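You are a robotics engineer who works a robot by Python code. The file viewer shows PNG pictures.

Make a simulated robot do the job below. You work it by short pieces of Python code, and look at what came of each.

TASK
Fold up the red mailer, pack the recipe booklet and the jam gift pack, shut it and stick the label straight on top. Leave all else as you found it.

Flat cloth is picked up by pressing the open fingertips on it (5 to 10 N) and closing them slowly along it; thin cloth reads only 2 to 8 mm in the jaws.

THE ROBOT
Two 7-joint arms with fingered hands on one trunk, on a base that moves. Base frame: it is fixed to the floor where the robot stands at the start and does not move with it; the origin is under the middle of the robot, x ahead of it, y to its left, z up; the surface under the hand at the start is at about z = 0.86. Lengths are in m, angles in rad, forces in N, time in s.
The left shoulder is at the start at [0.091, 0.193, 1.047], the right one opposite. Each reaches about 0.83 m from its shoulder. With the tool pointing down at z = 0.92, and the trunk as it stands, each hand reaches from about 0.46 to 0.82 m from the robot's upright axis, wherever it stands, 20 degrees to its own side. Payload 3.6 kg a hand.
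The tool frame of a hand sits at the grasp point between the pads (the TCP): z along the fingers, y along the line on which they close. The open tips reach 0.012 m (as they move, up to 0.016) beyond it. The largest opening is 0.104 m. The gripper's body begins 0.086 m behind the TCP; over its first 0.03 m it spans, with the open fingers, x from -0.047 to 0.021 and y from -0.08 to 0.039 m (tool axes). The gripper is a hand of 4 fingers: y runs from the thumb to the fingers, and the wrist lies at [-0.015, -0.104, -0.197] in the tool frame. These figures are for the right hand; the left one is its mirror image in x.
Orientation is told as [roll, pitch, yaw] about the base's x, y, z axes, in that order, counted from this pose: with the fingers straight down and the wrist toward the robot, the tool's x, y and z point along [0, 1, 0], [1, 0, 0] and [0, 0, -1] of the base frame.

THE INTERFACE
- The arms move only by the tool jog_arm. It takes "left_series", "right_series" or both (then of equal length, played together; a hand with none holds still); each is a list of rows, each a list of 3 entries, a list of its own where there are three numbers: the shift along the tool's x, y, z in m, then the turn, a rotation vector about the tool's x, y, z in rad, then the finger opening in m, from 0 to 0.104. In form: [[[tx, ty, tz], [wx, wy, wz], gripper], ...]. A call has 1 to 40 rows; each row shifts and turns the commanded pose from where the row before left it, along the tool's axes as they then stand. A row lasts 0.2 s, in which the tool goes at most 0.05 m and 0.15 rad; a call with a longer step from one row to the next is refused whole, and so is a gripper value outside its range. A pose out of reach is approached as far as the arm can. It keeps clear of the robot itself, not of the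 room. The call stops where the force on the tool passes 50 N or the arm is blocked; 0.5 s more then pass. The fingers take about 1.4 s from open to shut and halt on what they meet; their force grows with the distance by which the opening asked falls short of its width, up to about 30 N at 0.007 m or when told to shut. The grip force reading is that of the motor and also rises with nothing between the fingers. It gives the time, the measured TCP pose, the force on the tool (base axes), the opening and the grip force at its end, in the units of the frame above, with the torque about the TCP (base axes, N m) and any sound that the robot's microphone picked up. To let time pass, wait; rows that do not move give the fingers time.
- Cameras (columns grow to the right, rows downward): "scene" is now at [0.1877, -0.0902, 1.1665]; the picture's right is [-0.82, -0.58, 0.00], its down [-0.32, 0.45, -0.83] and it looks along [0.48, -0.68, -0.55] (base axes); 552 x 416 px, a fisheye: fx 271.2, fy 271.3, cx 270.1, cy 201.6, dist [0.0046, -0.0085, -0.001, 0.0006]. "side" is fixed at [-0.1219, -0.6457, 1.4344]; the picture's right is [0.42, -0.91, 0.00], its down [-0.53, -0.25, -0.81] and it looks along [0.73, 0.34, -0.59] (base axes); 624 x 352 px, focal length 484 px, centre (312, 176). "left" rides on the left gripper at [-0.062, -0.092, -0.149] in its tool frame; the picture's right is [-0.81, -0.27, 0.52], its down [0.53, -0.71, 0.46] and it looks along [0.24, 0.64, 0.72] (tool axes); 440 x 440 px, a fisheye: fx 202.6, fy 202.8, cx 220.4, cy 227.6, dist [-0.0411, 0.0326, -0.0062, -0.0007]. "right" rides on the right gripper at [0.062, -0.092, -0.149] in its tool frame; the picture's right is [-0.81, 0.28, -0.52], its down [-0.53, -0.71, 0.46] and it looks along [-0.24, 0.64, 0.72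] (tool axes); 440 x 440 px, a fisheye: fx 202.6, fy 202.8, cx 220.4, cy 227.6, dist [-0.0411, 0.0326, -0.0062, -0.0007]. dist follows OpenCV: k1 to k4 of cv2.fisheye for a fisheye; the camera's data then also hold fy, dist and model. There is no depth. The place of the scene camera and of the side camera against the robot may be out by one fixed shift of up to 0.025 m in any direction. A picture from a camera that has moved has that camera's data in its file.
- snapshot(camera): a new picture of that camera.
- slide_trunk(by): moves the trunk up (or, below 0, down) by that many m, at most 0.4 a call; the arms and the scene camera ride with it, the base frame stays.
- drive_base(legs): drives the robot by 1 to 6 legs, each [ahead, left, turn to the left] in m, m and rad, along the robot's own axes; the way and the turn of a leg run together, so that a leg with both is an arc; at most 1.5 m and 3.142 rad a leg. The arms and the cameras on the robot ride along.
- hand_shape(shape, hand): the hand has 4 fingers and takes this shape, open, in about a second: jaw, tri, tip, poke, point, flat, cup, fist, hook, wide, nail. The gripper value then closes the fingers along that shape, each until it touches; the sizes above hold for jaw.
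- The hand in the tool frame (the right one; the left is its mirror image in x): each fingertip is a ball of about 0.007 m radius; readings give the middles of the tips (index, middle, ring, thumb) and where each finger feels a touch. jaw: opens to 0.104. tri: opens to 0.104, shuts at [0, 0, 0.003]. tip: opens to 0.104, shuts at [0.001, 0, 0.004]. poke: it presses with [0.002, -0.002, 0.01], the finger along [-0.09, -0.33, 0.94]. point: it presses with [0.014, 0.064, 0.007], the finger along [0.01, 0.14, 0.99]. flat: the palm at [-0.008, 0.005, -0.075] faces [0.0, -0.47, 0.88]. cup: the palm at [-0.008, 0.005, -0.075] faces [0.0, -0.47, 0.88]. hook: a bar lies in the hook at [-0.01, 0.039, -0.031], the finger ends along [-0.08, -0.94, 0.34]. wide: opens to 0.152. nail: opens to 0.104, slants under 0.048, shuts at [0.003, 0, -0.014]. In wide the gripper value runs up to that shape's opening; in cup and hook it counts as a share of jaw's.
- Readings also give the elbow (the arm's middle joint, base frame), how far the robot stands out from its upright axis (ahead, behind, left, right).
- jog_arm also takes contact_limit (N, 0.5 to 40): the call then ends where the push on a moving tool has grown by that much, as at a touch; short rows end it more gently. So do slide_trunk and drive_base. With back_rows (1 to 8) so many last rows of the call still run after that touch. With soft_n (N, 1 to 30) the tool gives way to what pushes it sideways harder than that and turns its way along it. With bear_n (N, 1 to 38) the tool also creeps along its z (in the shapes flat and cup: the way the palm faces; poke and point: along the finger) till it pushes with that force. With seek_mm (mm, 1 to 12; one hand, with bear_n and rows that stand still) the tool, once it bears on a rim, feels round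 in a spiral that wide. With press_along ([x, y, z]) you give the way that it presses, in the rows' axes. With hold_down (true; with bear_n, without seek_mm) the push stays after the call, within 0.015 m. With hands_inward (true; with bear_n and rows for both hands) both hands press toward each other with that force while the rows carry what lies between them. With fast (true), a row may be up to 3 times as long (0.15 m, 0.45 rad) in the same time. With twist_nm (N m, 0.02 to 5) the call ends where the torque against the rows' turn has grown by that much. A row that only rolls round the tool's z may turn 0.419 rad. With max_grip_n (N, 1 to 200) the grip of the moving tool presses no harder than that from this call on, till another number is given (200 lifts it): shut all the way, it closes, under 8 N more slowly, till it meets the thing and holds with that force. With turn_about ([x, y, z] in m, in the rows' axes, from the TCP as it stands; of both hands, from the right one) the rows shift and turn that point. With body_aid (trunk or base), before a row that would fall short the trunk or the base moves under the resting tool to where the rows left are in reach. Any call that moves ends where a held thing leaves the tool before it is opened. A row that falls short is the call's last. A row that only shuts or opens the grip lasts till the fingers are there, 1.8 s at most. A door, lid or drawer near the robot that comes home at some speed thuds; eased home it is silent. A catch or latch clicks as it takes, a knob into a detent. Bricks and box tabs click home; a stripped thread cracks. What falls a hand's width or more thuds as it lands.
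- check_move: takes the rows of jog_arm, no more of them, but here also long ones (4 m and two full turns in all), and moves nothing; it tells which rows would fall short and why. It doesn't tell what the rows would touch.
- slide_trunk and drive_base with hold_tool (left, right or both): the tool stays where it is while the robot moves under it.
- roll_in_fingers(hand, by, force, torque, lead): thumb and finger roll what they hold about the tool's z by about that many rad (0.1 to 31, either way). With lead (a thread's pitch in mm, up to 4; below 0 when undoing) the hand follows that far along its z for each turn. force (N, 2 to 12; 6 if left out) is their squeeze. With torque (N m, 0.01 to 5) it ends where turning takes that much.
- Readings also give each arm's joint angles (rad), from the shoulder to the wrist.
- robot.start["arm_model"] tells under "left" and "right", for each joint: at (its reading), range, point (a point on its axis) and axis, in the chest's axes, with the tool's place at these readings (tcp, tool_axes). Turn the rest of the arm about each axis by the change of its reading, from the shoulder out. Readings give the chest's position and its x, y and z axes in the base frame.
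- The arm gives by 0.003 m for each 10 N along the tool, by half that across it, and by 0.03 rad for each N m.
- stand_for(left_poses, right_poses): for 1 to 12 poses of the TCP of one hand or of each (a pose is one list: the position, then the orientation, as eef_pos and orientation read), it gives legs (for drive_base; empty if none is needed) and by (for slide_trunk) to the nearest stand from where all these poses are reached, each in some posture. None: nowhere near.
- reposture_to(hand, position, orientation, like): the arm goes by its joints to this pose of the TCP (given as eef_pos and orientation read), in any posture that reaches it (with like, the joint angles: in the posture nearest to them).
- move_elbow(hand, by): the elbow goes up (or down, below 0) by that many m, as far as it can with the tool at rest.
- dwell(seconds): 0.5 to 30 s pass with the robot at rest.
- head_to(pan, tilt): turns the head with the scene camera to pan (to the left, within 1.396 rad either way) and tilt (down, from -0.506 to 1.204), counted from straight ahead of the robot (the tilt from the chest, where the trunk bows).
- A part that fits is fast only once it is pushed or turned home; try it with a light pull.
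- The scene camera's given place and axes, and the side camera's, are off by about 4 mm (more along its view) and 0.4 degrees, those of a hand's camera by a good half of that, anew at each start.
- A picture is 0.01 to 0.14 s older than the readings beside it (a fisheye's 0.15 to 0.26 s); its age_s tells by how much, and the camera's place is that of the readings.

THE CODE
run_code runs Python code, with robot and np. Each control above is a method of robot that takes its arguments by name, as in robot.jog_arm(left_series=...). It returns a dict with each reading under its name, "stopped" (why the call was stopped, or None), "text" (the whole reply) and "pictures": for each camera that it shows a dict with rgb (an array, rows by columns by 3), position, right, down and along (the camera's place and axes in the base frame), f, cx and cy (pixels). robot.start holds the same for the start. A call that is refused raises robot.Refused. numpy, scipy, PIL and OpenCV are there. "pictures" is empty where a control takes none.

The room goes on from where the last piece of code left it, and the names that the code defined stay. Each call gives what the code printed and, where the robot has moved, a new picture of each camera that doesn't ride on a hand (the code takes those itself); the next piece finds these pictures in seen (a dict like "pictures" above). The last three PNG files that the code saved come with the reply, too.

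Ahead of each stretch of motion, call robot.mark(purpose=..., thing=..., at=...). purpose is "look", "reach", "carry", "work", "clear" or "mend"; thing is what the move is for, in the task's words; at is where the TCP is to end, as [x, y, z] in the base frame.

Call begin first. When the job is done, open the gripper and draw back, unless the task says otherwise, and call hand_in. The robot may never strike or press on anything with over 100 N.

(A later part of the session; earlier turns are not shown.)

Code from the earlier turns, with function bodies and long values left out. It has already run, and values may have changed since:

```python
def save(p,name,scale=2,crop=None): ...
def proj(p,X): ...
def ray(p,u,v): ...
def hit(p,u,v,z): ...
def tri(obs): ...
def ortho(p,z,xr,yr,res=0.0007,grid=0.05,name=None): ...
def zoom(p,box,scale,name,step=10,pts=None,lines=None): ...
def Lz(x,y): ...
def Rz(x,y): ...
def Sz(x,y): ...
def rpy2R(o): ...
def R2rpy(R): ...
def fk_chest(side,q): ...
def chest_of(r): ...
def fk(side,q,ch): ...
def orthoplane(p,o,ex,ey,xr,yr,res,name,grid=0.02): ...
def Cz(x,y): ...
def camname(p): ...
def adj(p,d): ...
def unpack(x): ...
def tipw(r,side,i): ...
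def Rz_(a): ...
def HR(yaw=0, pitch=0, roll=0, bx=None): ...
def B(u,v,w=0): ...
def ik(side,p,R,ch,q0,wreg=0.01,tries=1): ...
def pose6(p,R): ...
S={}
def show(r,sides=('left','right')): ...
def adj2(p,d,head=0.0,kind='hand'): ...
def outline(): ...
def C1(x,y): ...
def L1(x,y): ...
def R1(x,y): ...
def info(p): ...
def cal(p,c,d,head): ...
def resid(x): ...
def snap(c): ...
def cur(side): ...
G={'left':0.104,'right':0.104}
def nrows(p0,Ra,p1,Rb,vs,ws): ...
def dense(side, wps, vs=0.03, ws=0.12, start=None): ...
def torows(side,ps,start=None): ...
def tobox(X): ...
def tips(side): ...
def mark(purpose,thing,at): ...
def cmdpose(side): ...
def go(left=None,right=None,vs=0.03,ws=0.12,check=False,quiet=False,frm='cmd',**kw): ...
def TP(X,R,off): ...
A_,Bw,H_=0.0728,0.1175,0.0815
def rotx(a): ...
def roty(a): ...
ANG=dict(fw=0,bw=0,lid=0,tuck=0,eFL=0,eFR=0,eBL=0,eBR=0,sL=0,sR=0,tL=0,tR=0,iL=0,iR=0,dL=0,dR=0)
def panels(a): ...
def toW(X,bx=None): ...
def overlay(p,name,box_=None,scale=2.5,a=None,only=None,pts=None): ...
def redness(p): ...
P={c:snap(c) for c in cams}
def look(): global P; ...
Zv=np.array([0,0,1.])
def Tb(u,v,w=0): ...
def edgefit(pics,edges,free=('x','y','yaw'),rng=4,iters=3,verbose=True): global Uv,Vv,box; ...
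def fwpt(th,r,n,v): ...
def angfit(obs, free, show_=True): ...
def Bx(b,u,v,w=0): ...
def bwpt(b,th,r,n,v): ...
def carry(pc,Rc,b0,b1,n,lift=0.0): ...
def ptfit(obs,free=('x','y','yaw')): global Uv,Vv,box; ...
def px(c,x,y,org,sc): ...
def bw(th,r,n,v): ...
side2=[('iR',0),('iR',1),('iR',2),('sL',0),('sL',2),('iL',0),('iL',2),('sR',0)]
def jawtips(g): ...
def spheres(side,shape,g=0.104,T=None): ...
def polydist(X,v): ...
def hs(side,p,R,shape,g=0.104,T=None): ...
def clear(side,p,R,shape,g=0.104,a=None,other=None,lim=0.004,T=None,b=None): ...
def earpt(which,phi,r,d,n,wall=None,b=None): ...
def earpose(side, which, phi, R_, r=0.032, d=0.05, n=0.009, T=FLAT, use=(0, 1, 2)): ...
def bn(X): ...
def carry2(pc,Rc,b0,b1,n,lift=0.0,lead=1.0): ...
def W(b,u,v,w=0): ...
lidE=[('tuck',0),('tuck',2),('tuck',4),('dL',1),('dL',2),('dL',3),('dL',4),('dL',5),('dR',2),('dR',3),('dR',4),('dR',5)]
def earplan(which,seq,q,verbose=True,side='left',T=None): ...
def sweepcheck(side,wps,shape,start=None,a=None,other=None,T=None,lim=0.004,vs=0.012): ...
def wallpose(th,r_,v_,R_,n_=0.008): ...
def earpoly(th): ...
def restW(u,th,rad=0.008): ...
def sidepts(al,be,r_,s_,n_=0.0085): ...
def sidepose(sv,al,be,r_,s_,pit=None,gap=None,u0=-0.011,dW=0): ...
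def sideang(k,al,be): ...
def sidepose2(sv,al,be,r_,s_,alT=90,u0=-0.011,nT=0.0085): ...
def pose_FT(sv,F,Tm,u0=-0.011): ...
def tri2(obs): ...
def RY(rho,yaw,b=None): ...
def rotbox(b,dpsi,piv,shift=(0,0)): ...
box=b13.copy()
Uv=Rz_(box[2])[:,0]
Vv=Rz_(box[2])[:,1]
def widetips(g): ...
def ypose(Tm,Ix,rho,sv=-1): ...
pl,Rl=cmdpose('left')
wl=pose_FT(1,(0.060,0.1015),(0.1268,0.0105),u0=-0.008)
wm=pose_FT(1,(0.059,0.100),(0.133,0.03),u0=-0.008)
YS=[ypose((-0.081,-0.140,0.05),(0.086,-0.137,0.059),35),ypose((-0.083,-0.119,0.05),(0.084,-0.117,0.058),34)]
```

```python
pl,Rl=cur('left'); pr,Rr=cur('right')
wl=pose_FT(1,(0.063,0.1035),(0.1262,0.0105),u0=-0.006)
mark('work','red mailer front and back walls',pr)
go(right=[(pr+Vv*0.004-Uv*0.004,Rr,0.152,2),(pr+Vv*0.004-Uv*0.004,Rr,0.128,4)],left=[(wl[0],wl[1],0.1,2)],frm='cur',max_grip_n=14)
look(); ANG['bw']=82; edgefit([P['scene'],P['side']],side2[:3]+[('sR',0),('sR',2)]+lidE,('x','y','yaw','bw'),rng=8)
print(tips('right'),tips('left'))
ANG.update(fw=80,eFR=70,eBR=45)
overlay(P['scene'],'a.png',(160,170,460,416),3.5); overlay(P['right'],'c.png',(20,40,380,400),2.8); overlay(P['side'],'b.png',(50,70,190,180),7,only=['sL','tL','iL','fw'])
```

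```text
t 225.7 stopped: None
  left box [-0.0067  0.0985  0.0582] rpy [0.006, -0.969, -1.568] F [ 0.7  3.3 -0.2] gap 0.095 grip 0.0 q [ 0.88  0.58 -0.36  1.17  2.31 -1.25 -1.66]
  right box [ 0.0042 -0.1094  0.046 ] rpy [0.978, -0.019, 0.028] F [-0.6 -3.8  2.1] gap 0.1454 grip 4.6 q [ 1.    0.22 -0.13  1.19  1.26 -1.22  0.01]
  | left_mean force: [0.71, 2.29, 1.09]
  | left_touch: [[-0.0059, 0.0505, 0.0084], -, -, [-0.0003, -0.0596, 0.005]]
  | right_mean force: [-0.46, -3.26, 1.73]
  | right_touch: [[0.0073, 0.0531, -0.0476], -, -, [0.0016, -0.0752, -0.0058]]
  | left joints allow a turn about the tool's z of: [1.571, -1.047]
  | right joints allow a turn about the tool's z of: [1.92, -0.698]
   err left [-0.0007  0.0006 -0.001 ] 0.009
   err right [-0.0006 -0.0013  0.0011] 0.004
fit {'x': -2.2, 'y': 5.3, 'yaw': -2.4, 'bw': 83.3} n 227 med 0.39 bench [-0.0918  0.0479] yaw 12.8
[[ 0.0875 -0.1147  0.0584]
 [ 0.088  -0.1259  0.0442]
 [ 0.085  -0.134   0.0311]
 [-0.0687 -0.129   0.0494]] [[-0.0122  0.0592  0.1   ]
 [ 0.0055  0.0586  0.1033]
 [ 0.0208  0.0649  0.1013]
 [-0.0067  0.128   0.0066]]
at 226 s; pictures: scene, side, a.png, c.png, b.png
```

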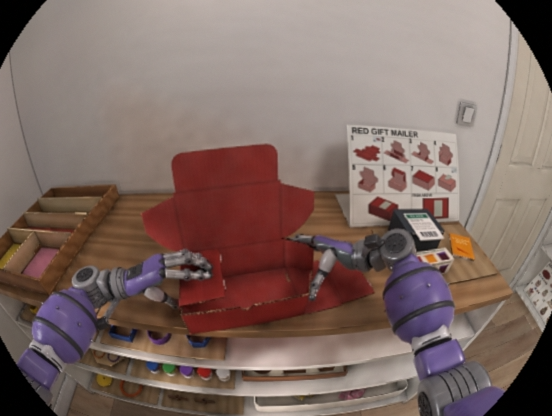

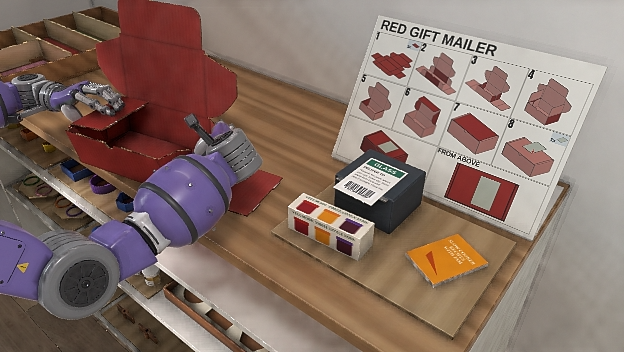

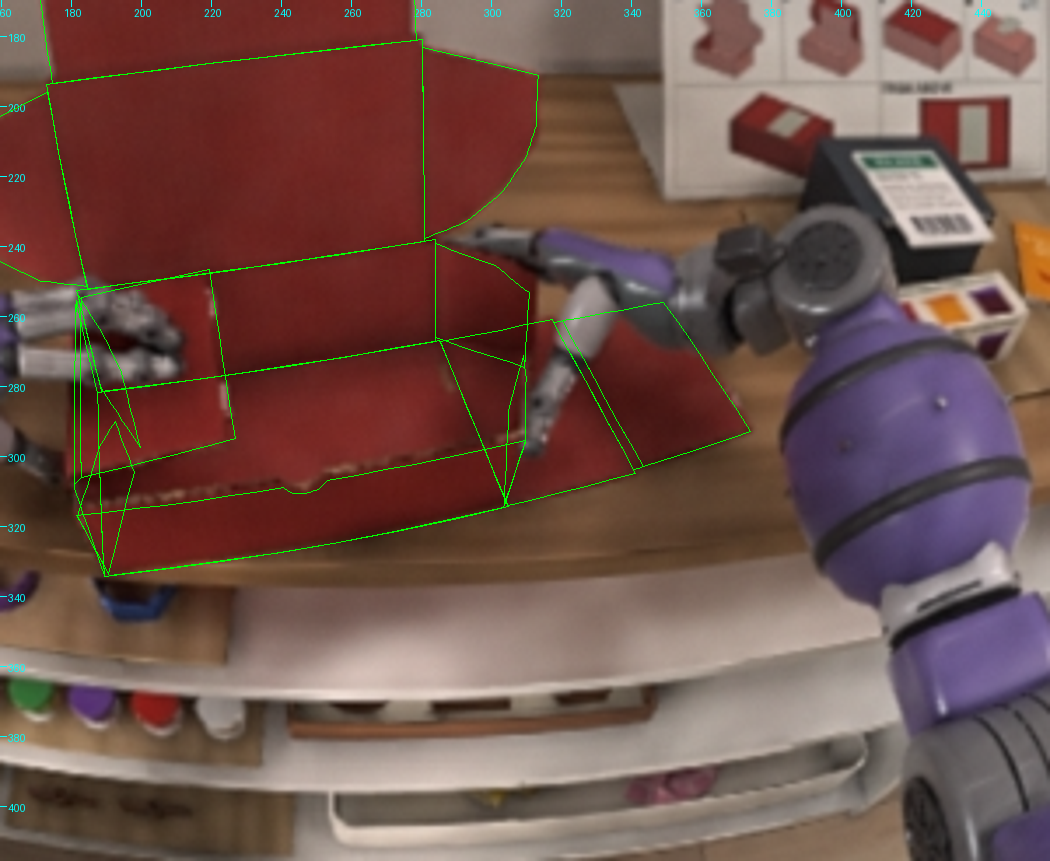

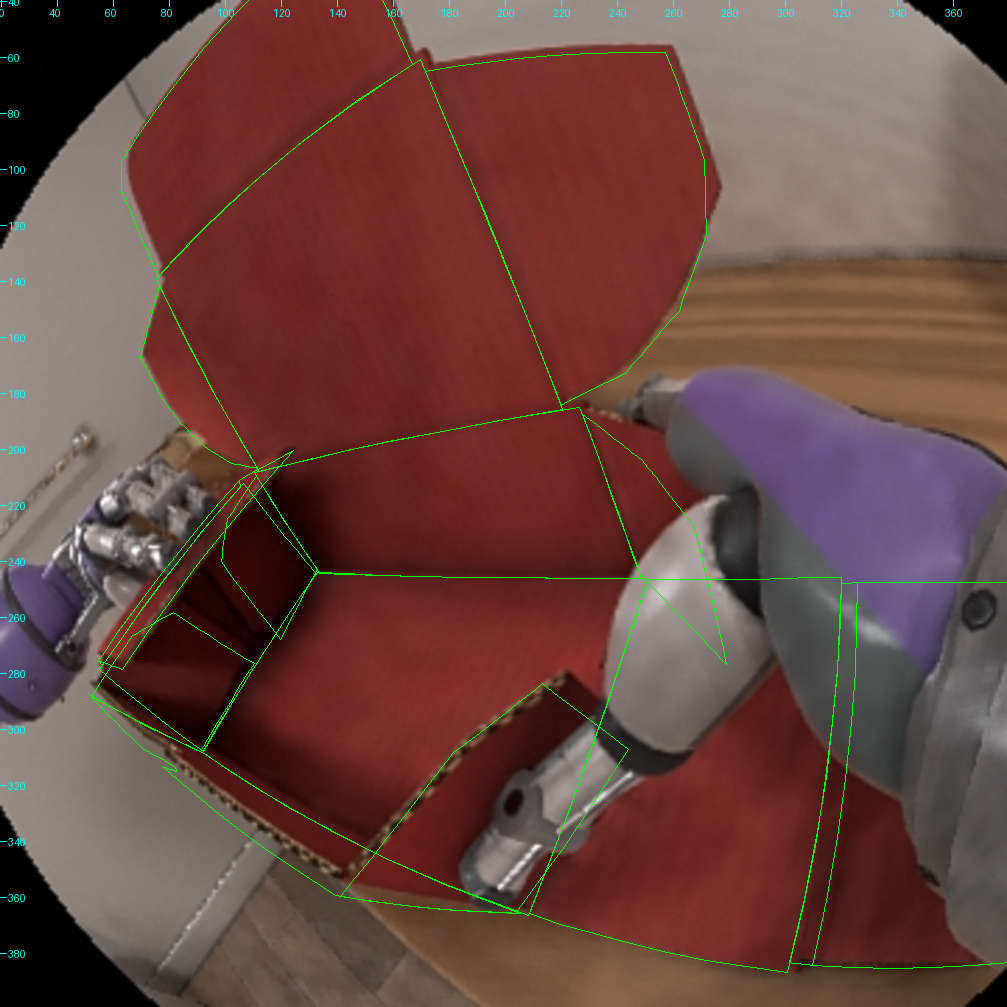

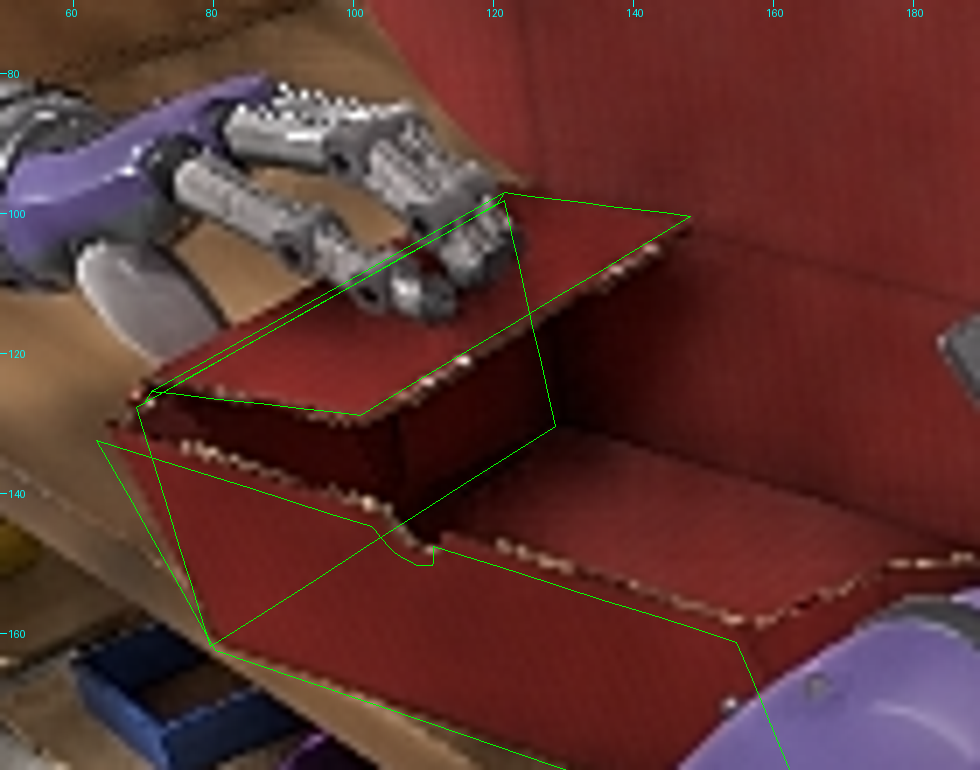

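```python
ANG['fw']=83
OTH=hs('right',*cur('right'),'jaw',0.14,T=widetips(0.14))
SW=[]
for be,r_,s_ in [(92,0.02,0.055),(106,0.034,0.056),(120,0.044,0.056),(134,0.048,0.054)]:
    w,pit=sidepose2(1,90,be,r_,s_,u0=-0.008,nT=0.009); SW.append((*w,2)); print(be,round(pit),w[2],clear('left',w[0],w[1],'jaw',w[2],a=sideang('L',90,be),other=OTH,lim=0.002))
pr,Rr=cur('right')
mark('work','red mailer left side wall',SW[-1][0])
go(left=SW,right=[(pr+Vv*0.002,Rr,0.122,2)],frm='cur')
look(); edgefit([P['scene'],P['side']],side2[:3]+[('sR',0),('sR',2)]+lidE,('x','y','yaw','bw'),rng=8)
print(tips('right'),tips('left'))
ANG.update(sideang('L',90,134)); ANG.update(eFL=92,eBL=92)
overlay(P['scene'],'a.png',(150,210,330,350),5.5); overlay(P['right'],'c.png',(20,160,200,360),5); overlay(P['side'],'b.png',(50,70,190,180),7,only=['sL','tL','iL','fw'])
```

```text
92 47 0.0862 sL:thumb 1; iL:index -1
106 33 0.0689 sL:thumb 1; iL:middle -1
120 18 0.0558 sL:thumb 0; iL:index -1
134 6 0.045 sL:thumb 0; iL:middle -1
t 228.0 stopped: stopped in row 8 (left hand): the held thing left the tool; the commanded pose is now the measured one
  left box [-0.0085  0.093   0.0588] rpy [-0.005, -0.323, -1.597] F [0.5 0.2 0.8] gap 0.0904 grip 4.6 q [ 1.16  0.77 -0.72  1.48  1.8  -1.13 -1.05]
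  right box [ 0.0097 -0.1094  0.0452] rpy [0.977, -0.018, 0.031] F [-1.1 -0.9 -0.2] gap 0.1437 grip 4.5 q [ 1.    0.22 -0.14  1.19  1.26 -1.22  0.01]
  | left_touch: [[-0.0046, 0.0468, 0.01], -, -, [0.0002, -0.039, 0.006]]
  | right_touch: [[0.0075, 0.0515, -0.0487], -, -, [0.0027, -0.0721, -0.0045]]
  | left joints allow a turn about the tool's z of: [2.269, -3.491]
  | right joints allow a turn about the tool's z of: [1.92, -0.698]
  | stopped in row 8 (left hand): the held thing left the tool; the commanded pose is now the measured one
   err left [-0.0005 -0.0041  0.0047] 0.221
   err right [ 0.0006  0.0031 -0.0008] 0.003
fit {'x': 3.0, 'y': 6.7, 'yaw': -2.2, 'bw': 86.1} n 227 med 0.52 bench [-0.0905  0.0551] yaw 11.5
[[ 0.0844 -0.1144  0.056 ]
 [ 0.0873 -0.1235  0.0419]
 [ 0.0851 -0.1327  0.0287]
 [-0.0656 -0.13    0.0482]] [[-0.0173  0.0372  0.0702]
 [-0.0016  0.0367  0.0704]
 [ 0.0153  0.0382  0.0733]
 [-0.0135  0.1286  0.04  ]]
at 228 s; pictures: scene, side, a.png, c.png, b.png
```

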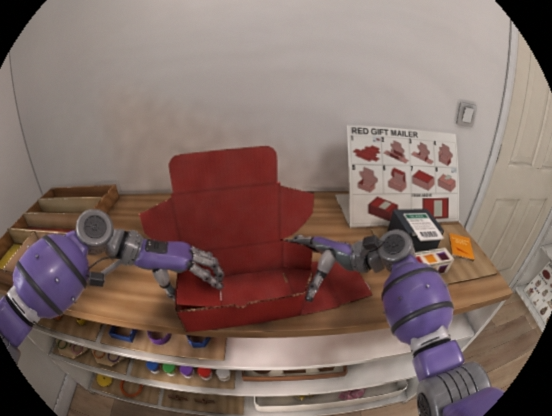

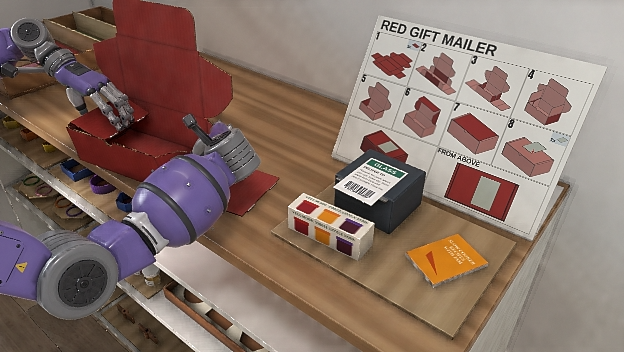

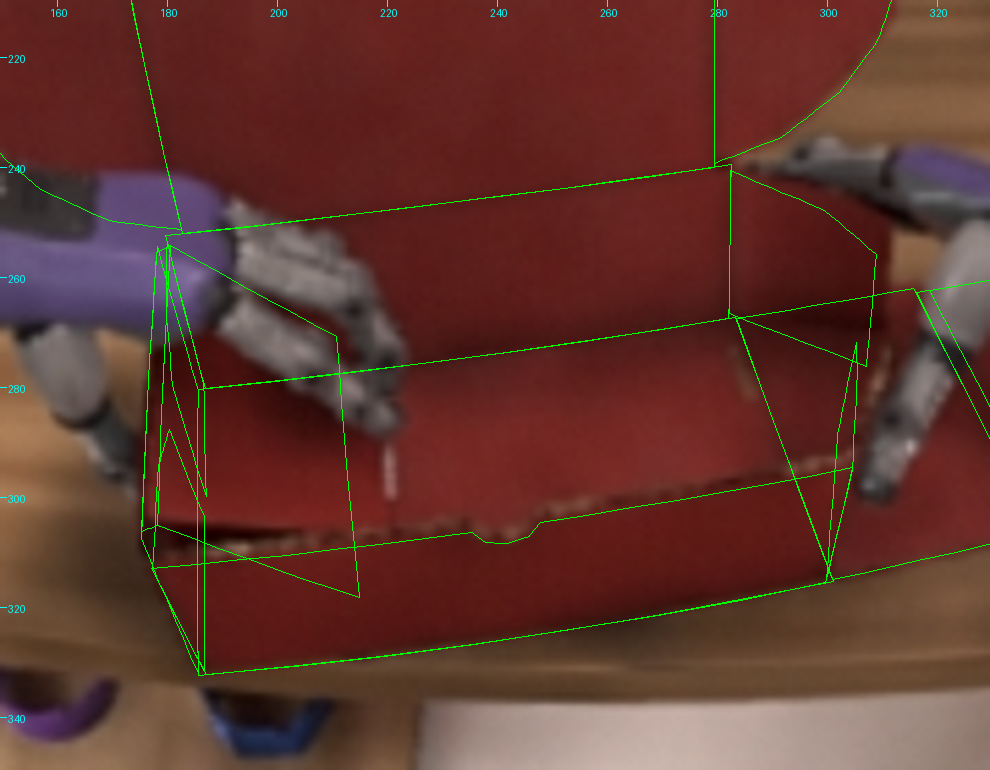

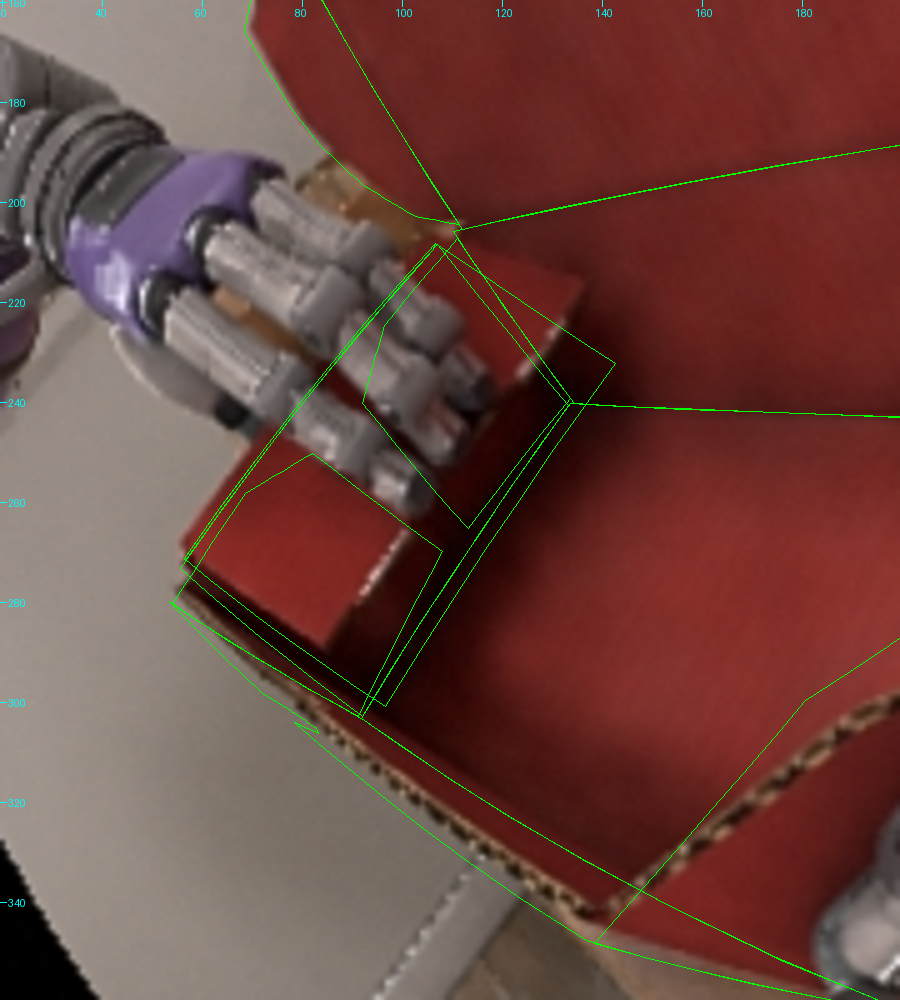

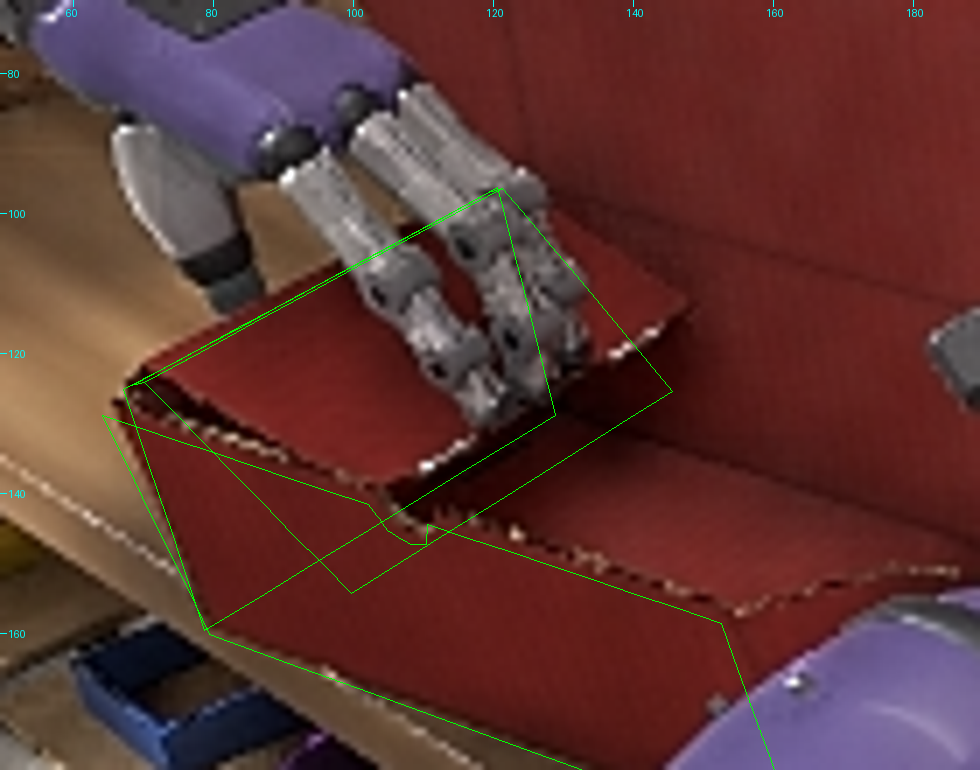

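```python
mark('work','red mailer left side wall',cur('left')[0])
r=robot.jog_arm(left_series=[[[0,0,0],[0,0,0],0.066]],max_grip_n=25); G['left']=0.066; show(r)
print(r['left_fingertips'])
look(); edgefit([P['scene'],P['side']],side2[:3]+[('sR',0),('sR',2)]+lidE,('x','y','yaw','bw'),rng=8)
print(tips('right'),tips('left'))
ANG.update(sideang('L',90,115))
overlay(P['scene'],'a.png',(150,210,330,350),5.5); overlay(P['side'],'b.png',(50,70,190,180),7,only=['sL','tL','iL','fw'])
```

```text
t 229.5 stopped: None
  left box [-0.0147  0.0864  0.0588] rpy [-0.002, -0.324, -1.598] F [-0.3  1.9 -1.2] gap 0.0806 grip 5.2 q [ 1.16  0.77 -0.72  1.49  1.81 -1.13 -1.05]
  right box [ 0.0082 -0.117   0.0437] rpy [0.978, -0.019, 0.03] F [-0.8 -2.1  0.4] gap 0.1427 grip 5.2 q [ 1.    0.22 -0.14  1.19  1.26 -1.22  0.01]
  | left_mean force: [0.28, 0.85, 0.17]
  | left_touch: [[-0.0047, 0.0445, 0.0093], -, -, [0.0003, -0.0386, 0.0061]]
  | right_mean force: [-0.5, -1.0, 0.67]
  | right_touch: [[0.0072, 0.0503, -0.0496], -, -, [0.0016, -0.0719, -0.0038]]
  | left joints allow a turn about the tool's z of: [2.269, -3.491]
[[-0.0048, 0.0468, 0.0037], [0.0102, 0.0483, 0.0042], [0.0277, 0.0504, 0.0014], [0.0001, -0.044, 0.0037]]
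fit {'x': -0.1, 'y': -0.1, 'yaw': 0.1, 'bw': 86.2} n 224 med 0.53 bench [-0.0905  0.0549] yaw 11.6
[[ 0.0831 -0.1155  0.0546]
 [ 0.0845 -0.1241  0.0401]
 [ 0.0827 -0.1336  0.0271]
 [-0.0672 -0.1293  0.0461]] [[-0.0185  0.0409  0.0702]
 [-0.0034  0.0396  0.0702]
 [ 0.0141  0.0388  0.0735]
 [-0.0151  0.127   0.0413]]
at 229 s; pictures: scene, side, a.png, b.png
```

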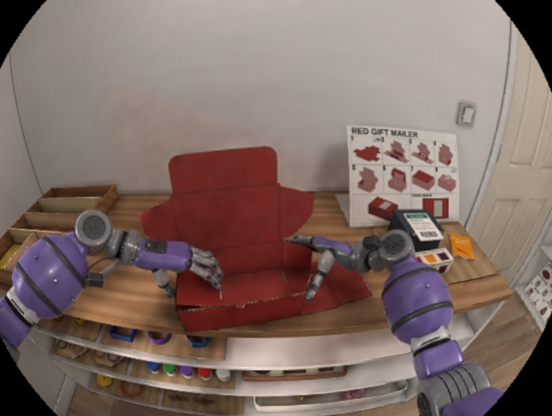

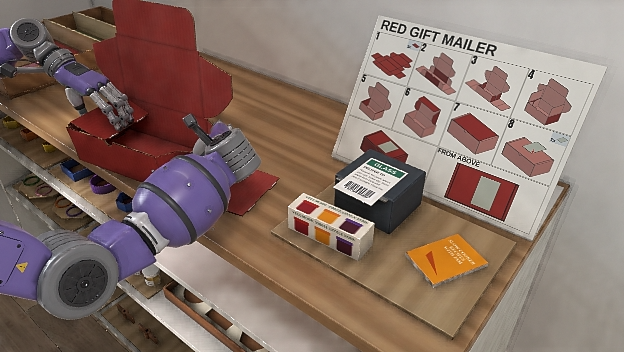

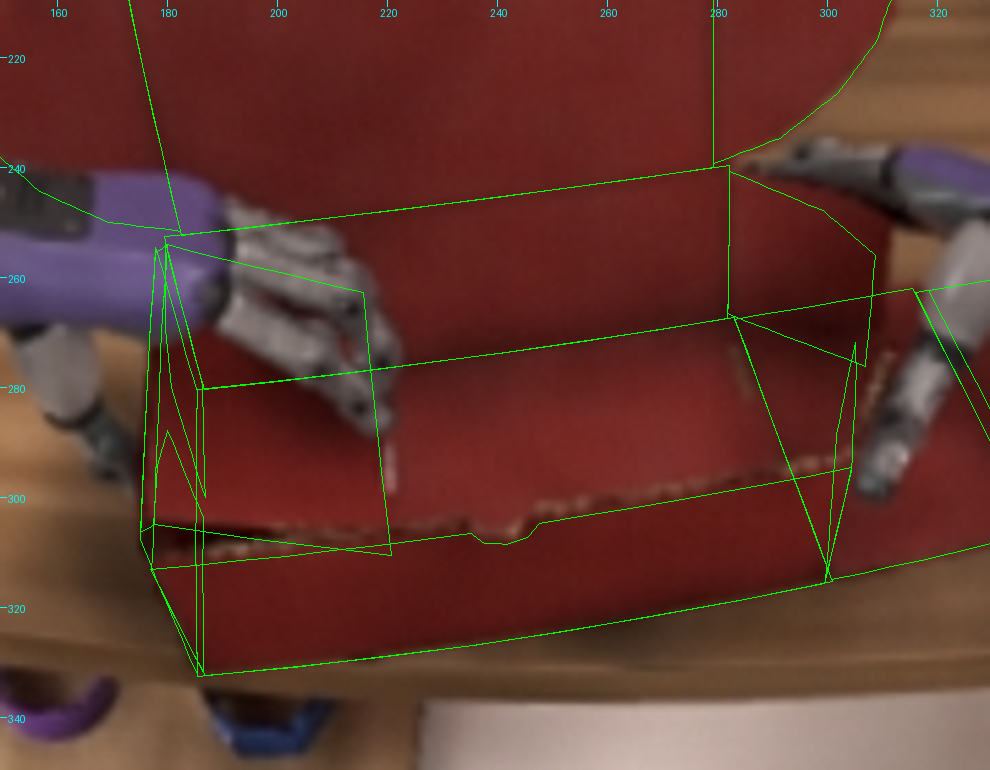

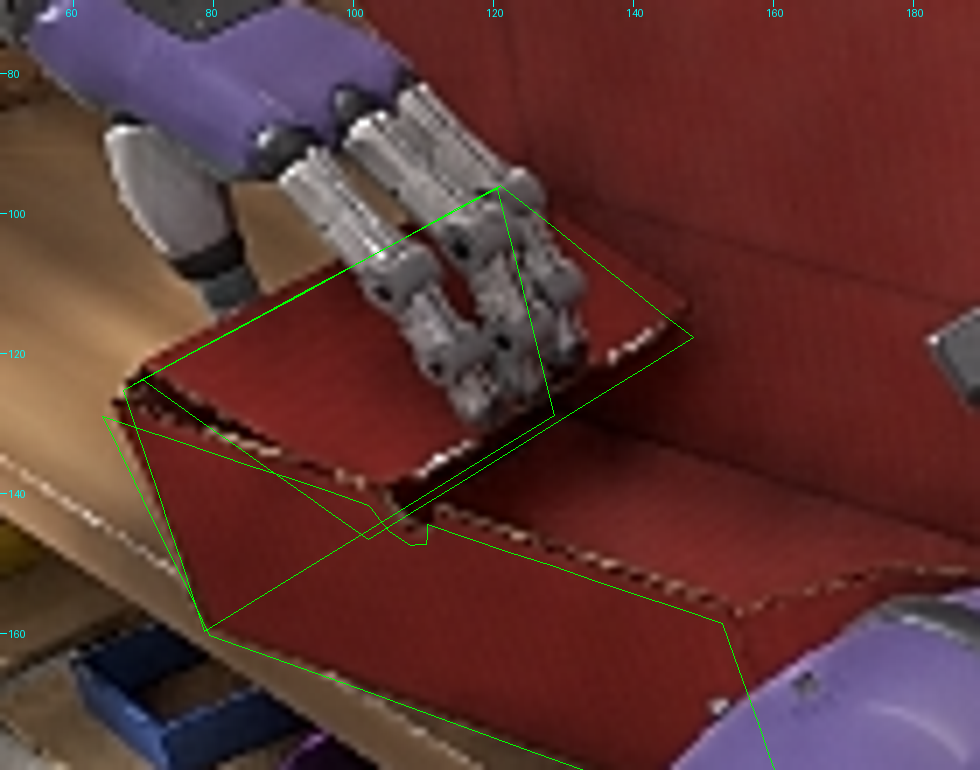

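```python
r=robot.jog_arm(left_series=[[[0,0,0],[0,0,0],0.0]],max_grip_n=15); G['left']=0.0; show(r)
print(r['left_fingertips'])
look(); edgefit([P['scene'],P['side']],side2[:3]+[('sR',0),('sR',2)]+lidE,('x','y','yaw','bw'),rng=8)
print(tips('right'),tips('left'))
overlay(P['left'],'a.png',(150,150,370,370),4.5,only=['sL','fw']); overlay(P['side'],'b.png',(50,70,190,180),7,only=['sL','tL','iL','fw'])
```

```text
t 230.2 stopped: None
  left box [-0.0145  0.0864  0.0589] rpy [-0.003, -0.322, -1.597] F [-0.   3.  -0.9] gap 0.0732 grip 5.4 q [ 1.16  0.77 -0.72  1.49  1.8  -1.13 -1.05]
  right box [ 0.0082 -0.1174  0.0438] rpy [0.978, -0.019, 0.03] F [-0.3 -2.7  0.5] gap 0.1427 grip 4.9 q [ 1.    0.22 -0.13  1.19  1.26 -1.22  0.  ]
  | left_mean force: [0.29, 2.33, -0.37]
  | left_touch: [[-0.0051, 0.0392, 0.0087], [0.0113, 0.0407, 0.0083], -, [0.001, -0.0369, 0.0052]]
  | right_mean force: [0.14, -2.01, 0.38]
  | right_touch: [[0.0068, 0.0506, -0.0483], -, -, [0.0027, -0.0713, -0.0052]]
  | left joints allow a turn about the tool's z of: [2.269, -3.491]
[[-0.0045, 0.0446, 0.0038], [0.0102, 0.0451, 0.0039], [0.0277, 0.0504, 0.0014], [0.0, -0.0431, 0.0026]]
fit {'x': 0.1, 'y': -1.0, 'yaw': -0.0, 'bw': 86.1} n 224 med 0.64 bench [-0.0902  0.054 ] yaw 11.6
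[[ 0.0829 -0.115   0.0547]
 [ 0.0844 -0.1236  0.0402]
 [ 0.0825 -0.1331  0.0272]
 [-0.0676 -0.1305  0.0472]] [[-0.0183  0.0438  0.0694]
 [-0.0036  0.0436  0.0694]
 [ 0.014   0.0397  0.0734]
 [-0.0154  0.1275  0.0428]]
at 230 s; pictures: scene, side, a.png, b.png
```

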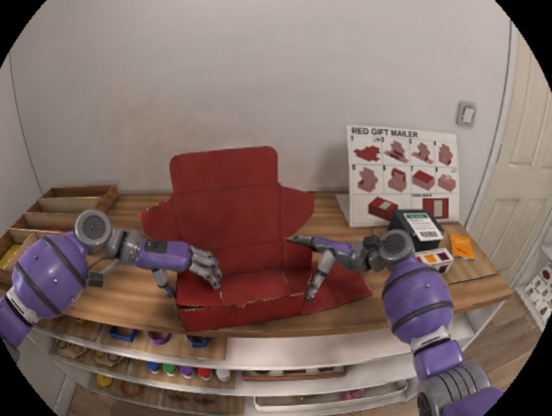

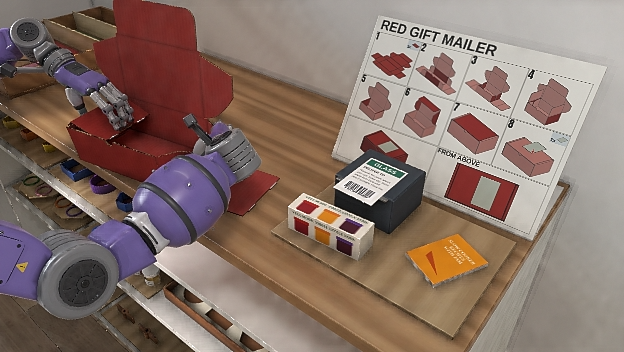

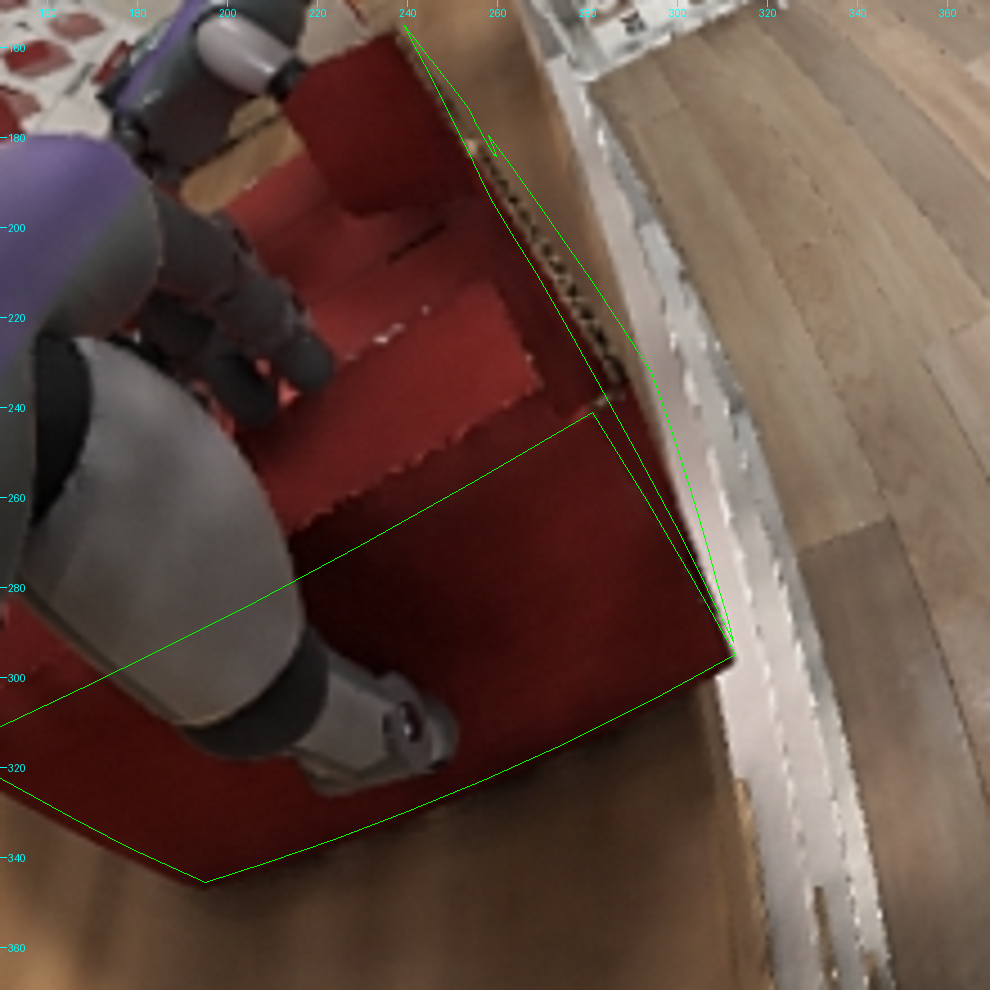

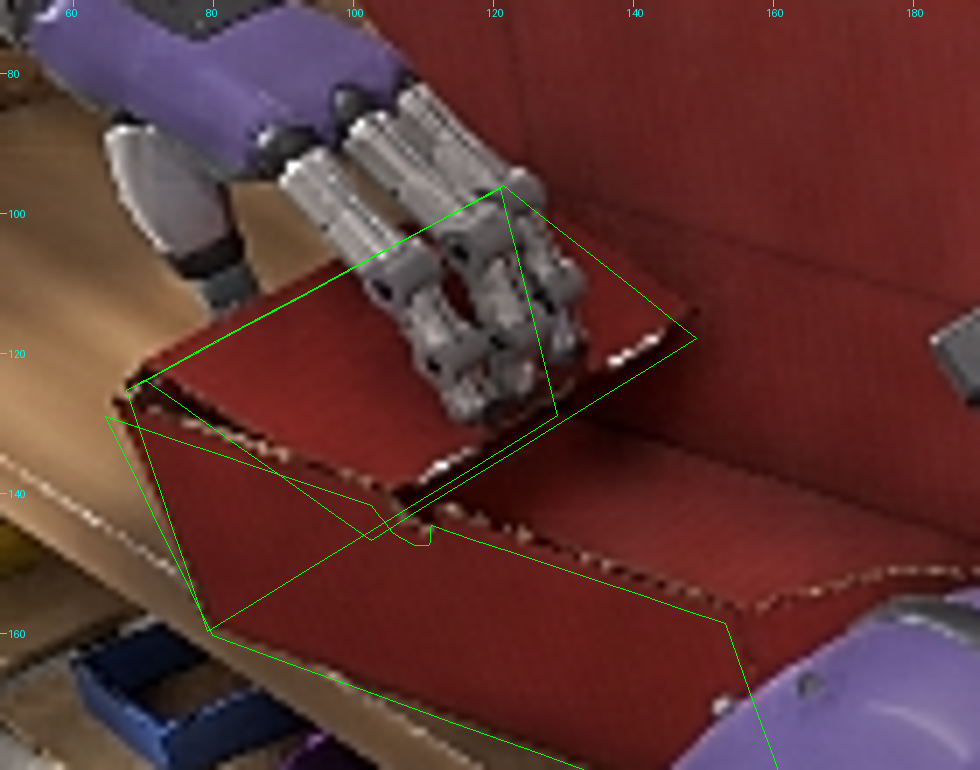

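```python
from scipy.optimize import brentq
def fpt(be,s_,t_=25):
    e=lambda a:np.array([np.cos(np.radians(a)),np.sin(np.radians(a))])
    return np.array([Bw,0.082])+0.0065*e(90+t_)+s_*e(90+be)+0.0085*e(be)
def spacing(side):
    T=np.array(S['r'][side+'_fingertips']); return (T[0,1]+T[1,1])/2-T[3,1]
def ratchet(n,r_=0.028,s_=0.066,step=0.007,vT=0.1268):
    for k in range(n):
        sp=spacing('left'); Tm=np.array([vT,r_])
        be=brentq(lambda b:np.linalg.norm(fpt(b,s_)-Tm)-(sp-step),80,185)
        p_,R_,g_=pose_FT(1,fpt(be,s_),Tm,u0=-0.014)
        go(left=[(p_,R_,0.0,max(2,nrows(*cur('left'),p_,R_,0.03,0.12)))],frm='cur',quiet=True)
        r=S['r']; print('t',r['time_s'],'be',round(be),'sp',round(sp,4),'->',round(spacing('left'),4),'grip',r['left_grip_force'],'FL',(Rz_(-box[2])@r['left_wrist_force']).round(1),'FR',(Rz_(-box[2])@r['right_wrist_force']).round(1),tips('left')[[0,3]].tolist())
        if spacing('left')>sp-0.002 or spacing('left')<0.05: break
mark('work','red mailer left side wall',B(-0.014,0.1,0.035))
ratchet(2)
look(); edgefit([P['scene'],P['side']],side2[:3]+[('sR',0),('sR',2)]+lidE,('x','y','yaw','bw'),rng=8)
overlay(P['scene'],'a.png',(150,210,330,350),5.5,only=['sL','fw']); overlay(P['side'],'b.png',(50,70,190,180),7,only=['sL','fw'])
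```

```text
err left [0.0004 0.0007 0.003 ] 0.004
t 231.1 be 120 sp 0.088 -> 0.0807 grip 4.9 FL [-0.2  3.8  3. ] FR [ 0.5 -1.9  0.9] [[-0.0187, 0.0531, 0.0646], [-0.0138, 0.1268, 0.0323]]
   err left [0.0005 0.0001 0.0007] 0.004
t 232.0 be 128 sp 0.0807 -> 0.0752 grip 5.5 FL [1.9 3.9 3.7] FR [-0.2 -2.1  0.8] [[-0.0197, 0.0573, 0.0543], [-0.0139, 0.1277, 0.0297]]
fit {'x': -0.2, 'y': -0.4, 'yaw': -0.0, 'bw': 86.4} n 225 med 0.43 bench [-0.0902  0.0535] yaw 11.6
at 232 s; pictures: scene, side, a.png, b.png
```

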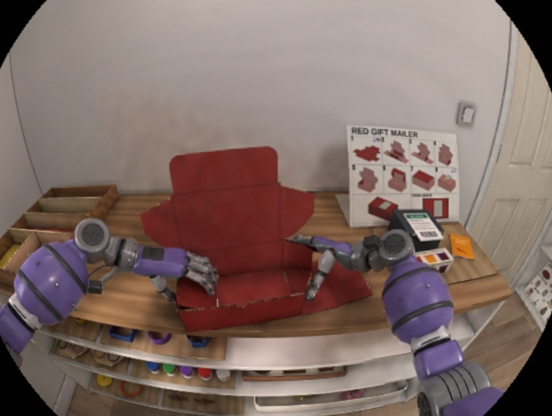

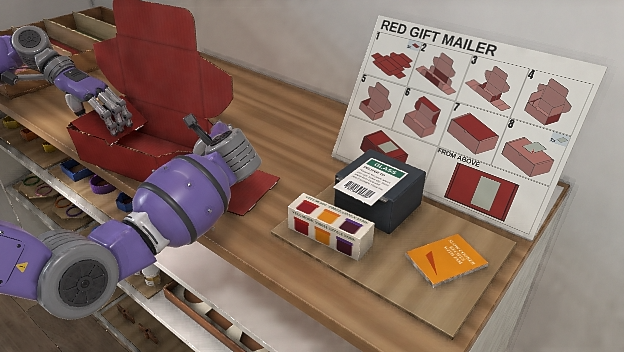

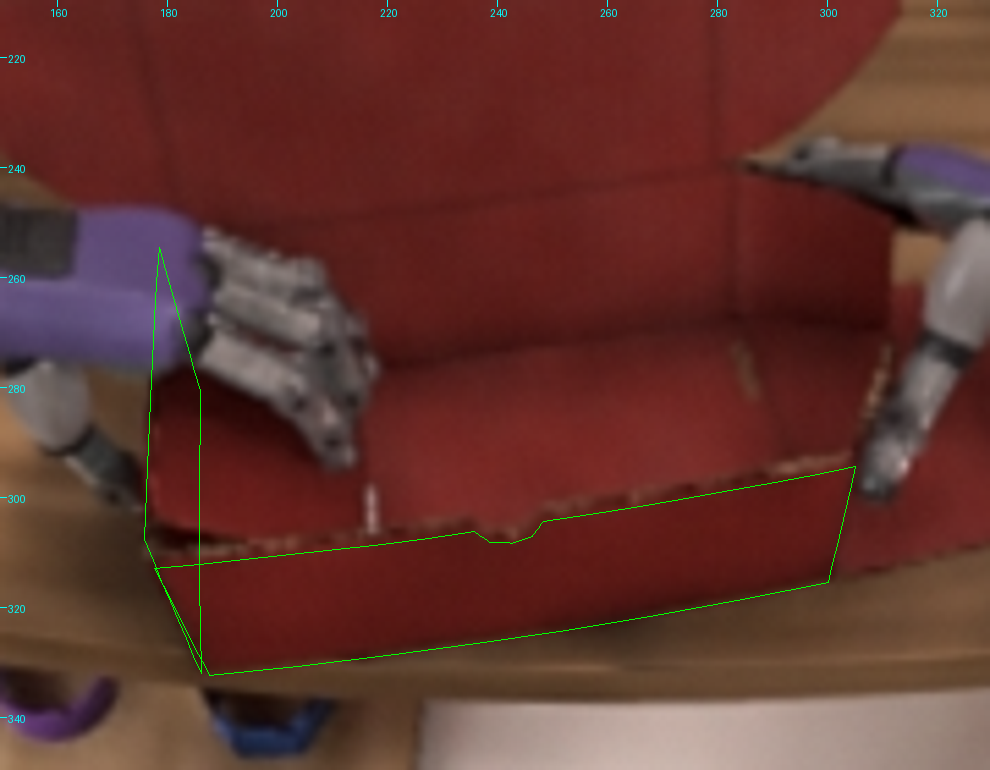

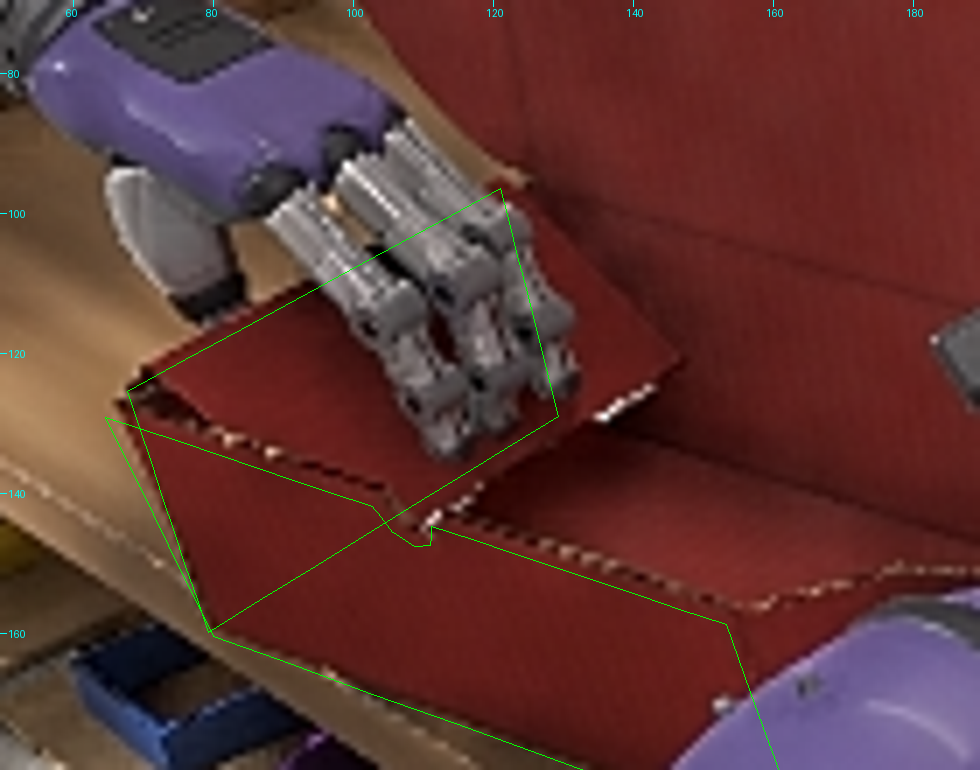

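```python
ratchet(5,r_=0.028,s_=0.063,step=0.008,vT=0.128)
show(S['r'])
look(); edgefit([P['scene'],P['side']],side2[:3]+[('sR',0),('sR',2)]+lidE,('x','y','yaw','bw'),rng=8)
overlay(P['scene'],'a.png',(150,210,330,350),5.5,only=['sL','fw']); overlay(P['side'],'b.png',(50,70,190,180),7,only=['sL','fw']); zoom(P['right'],(20,160,200,360),5,'c.png')
```

```text
err left [-0.0006 -0.0016 -0.0014] 0.006
t 233.1 be 135 sp 0.0752 -> 0.0692 grip 6.6 FL [0.9 3.1 1.6] FR [-1.1 -2.8  1. ] [[-0.0197, 0.0618, 0.0479], [-0.0141, 0.1272, 0.0276]]
   err left [ 0.0003  0.0031 -0.0024] 0.006
t 234.1 be 142 sp 0.0692 -> 0.0494 grip 15.1 FL [ 0.1  6.  -1. ] FR [-0.5 -5.6 -0.3] [[-0.0205, 0.078, 0.0402], [-0.015, 0.1254, 0.0299]]
t 234.1 stopped: None
  left box [-0.0137  0.1026  0.0374] rpy [-0.003, -0.257, -1.617] F [ 0.1  6.  -1. ] gap 0.0401 grip 15.1 q [ 1.16  0.77 -0.74  1.45  1.77 -1.16 -1.08]
  right box [ 0.0096 -0.1176  0.0451] rpy [0.977, -0.017, 0.032] F [-0.5 -5.6 -0.3] gap 0.1266 grip 8.3 q [ 1.    0.22 -0.13  1.19  1.26 -1.22  0.  ]
  | left_touch: [[-0.0059, 0.0194, 0.0051], -, -, [-0.0017, -0.0184, 0.0038]]
  | right_touch: [[0.007, 0.0626, -0.0093], -, -, [0.0016, -0.0664, 0.0002]]
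  | left joints allow a turn about the tool's z of: [2.094, -3.491]
fit {'x': 3.1, 'y': -3.6, 'yaw': -1.8, 'bw': 90.4} n 228 med 0.71 bench [-0.0863  0.0508] yaw 10.6
at 235 s; pictures: scene, side, a.png, b.png, c.png
```

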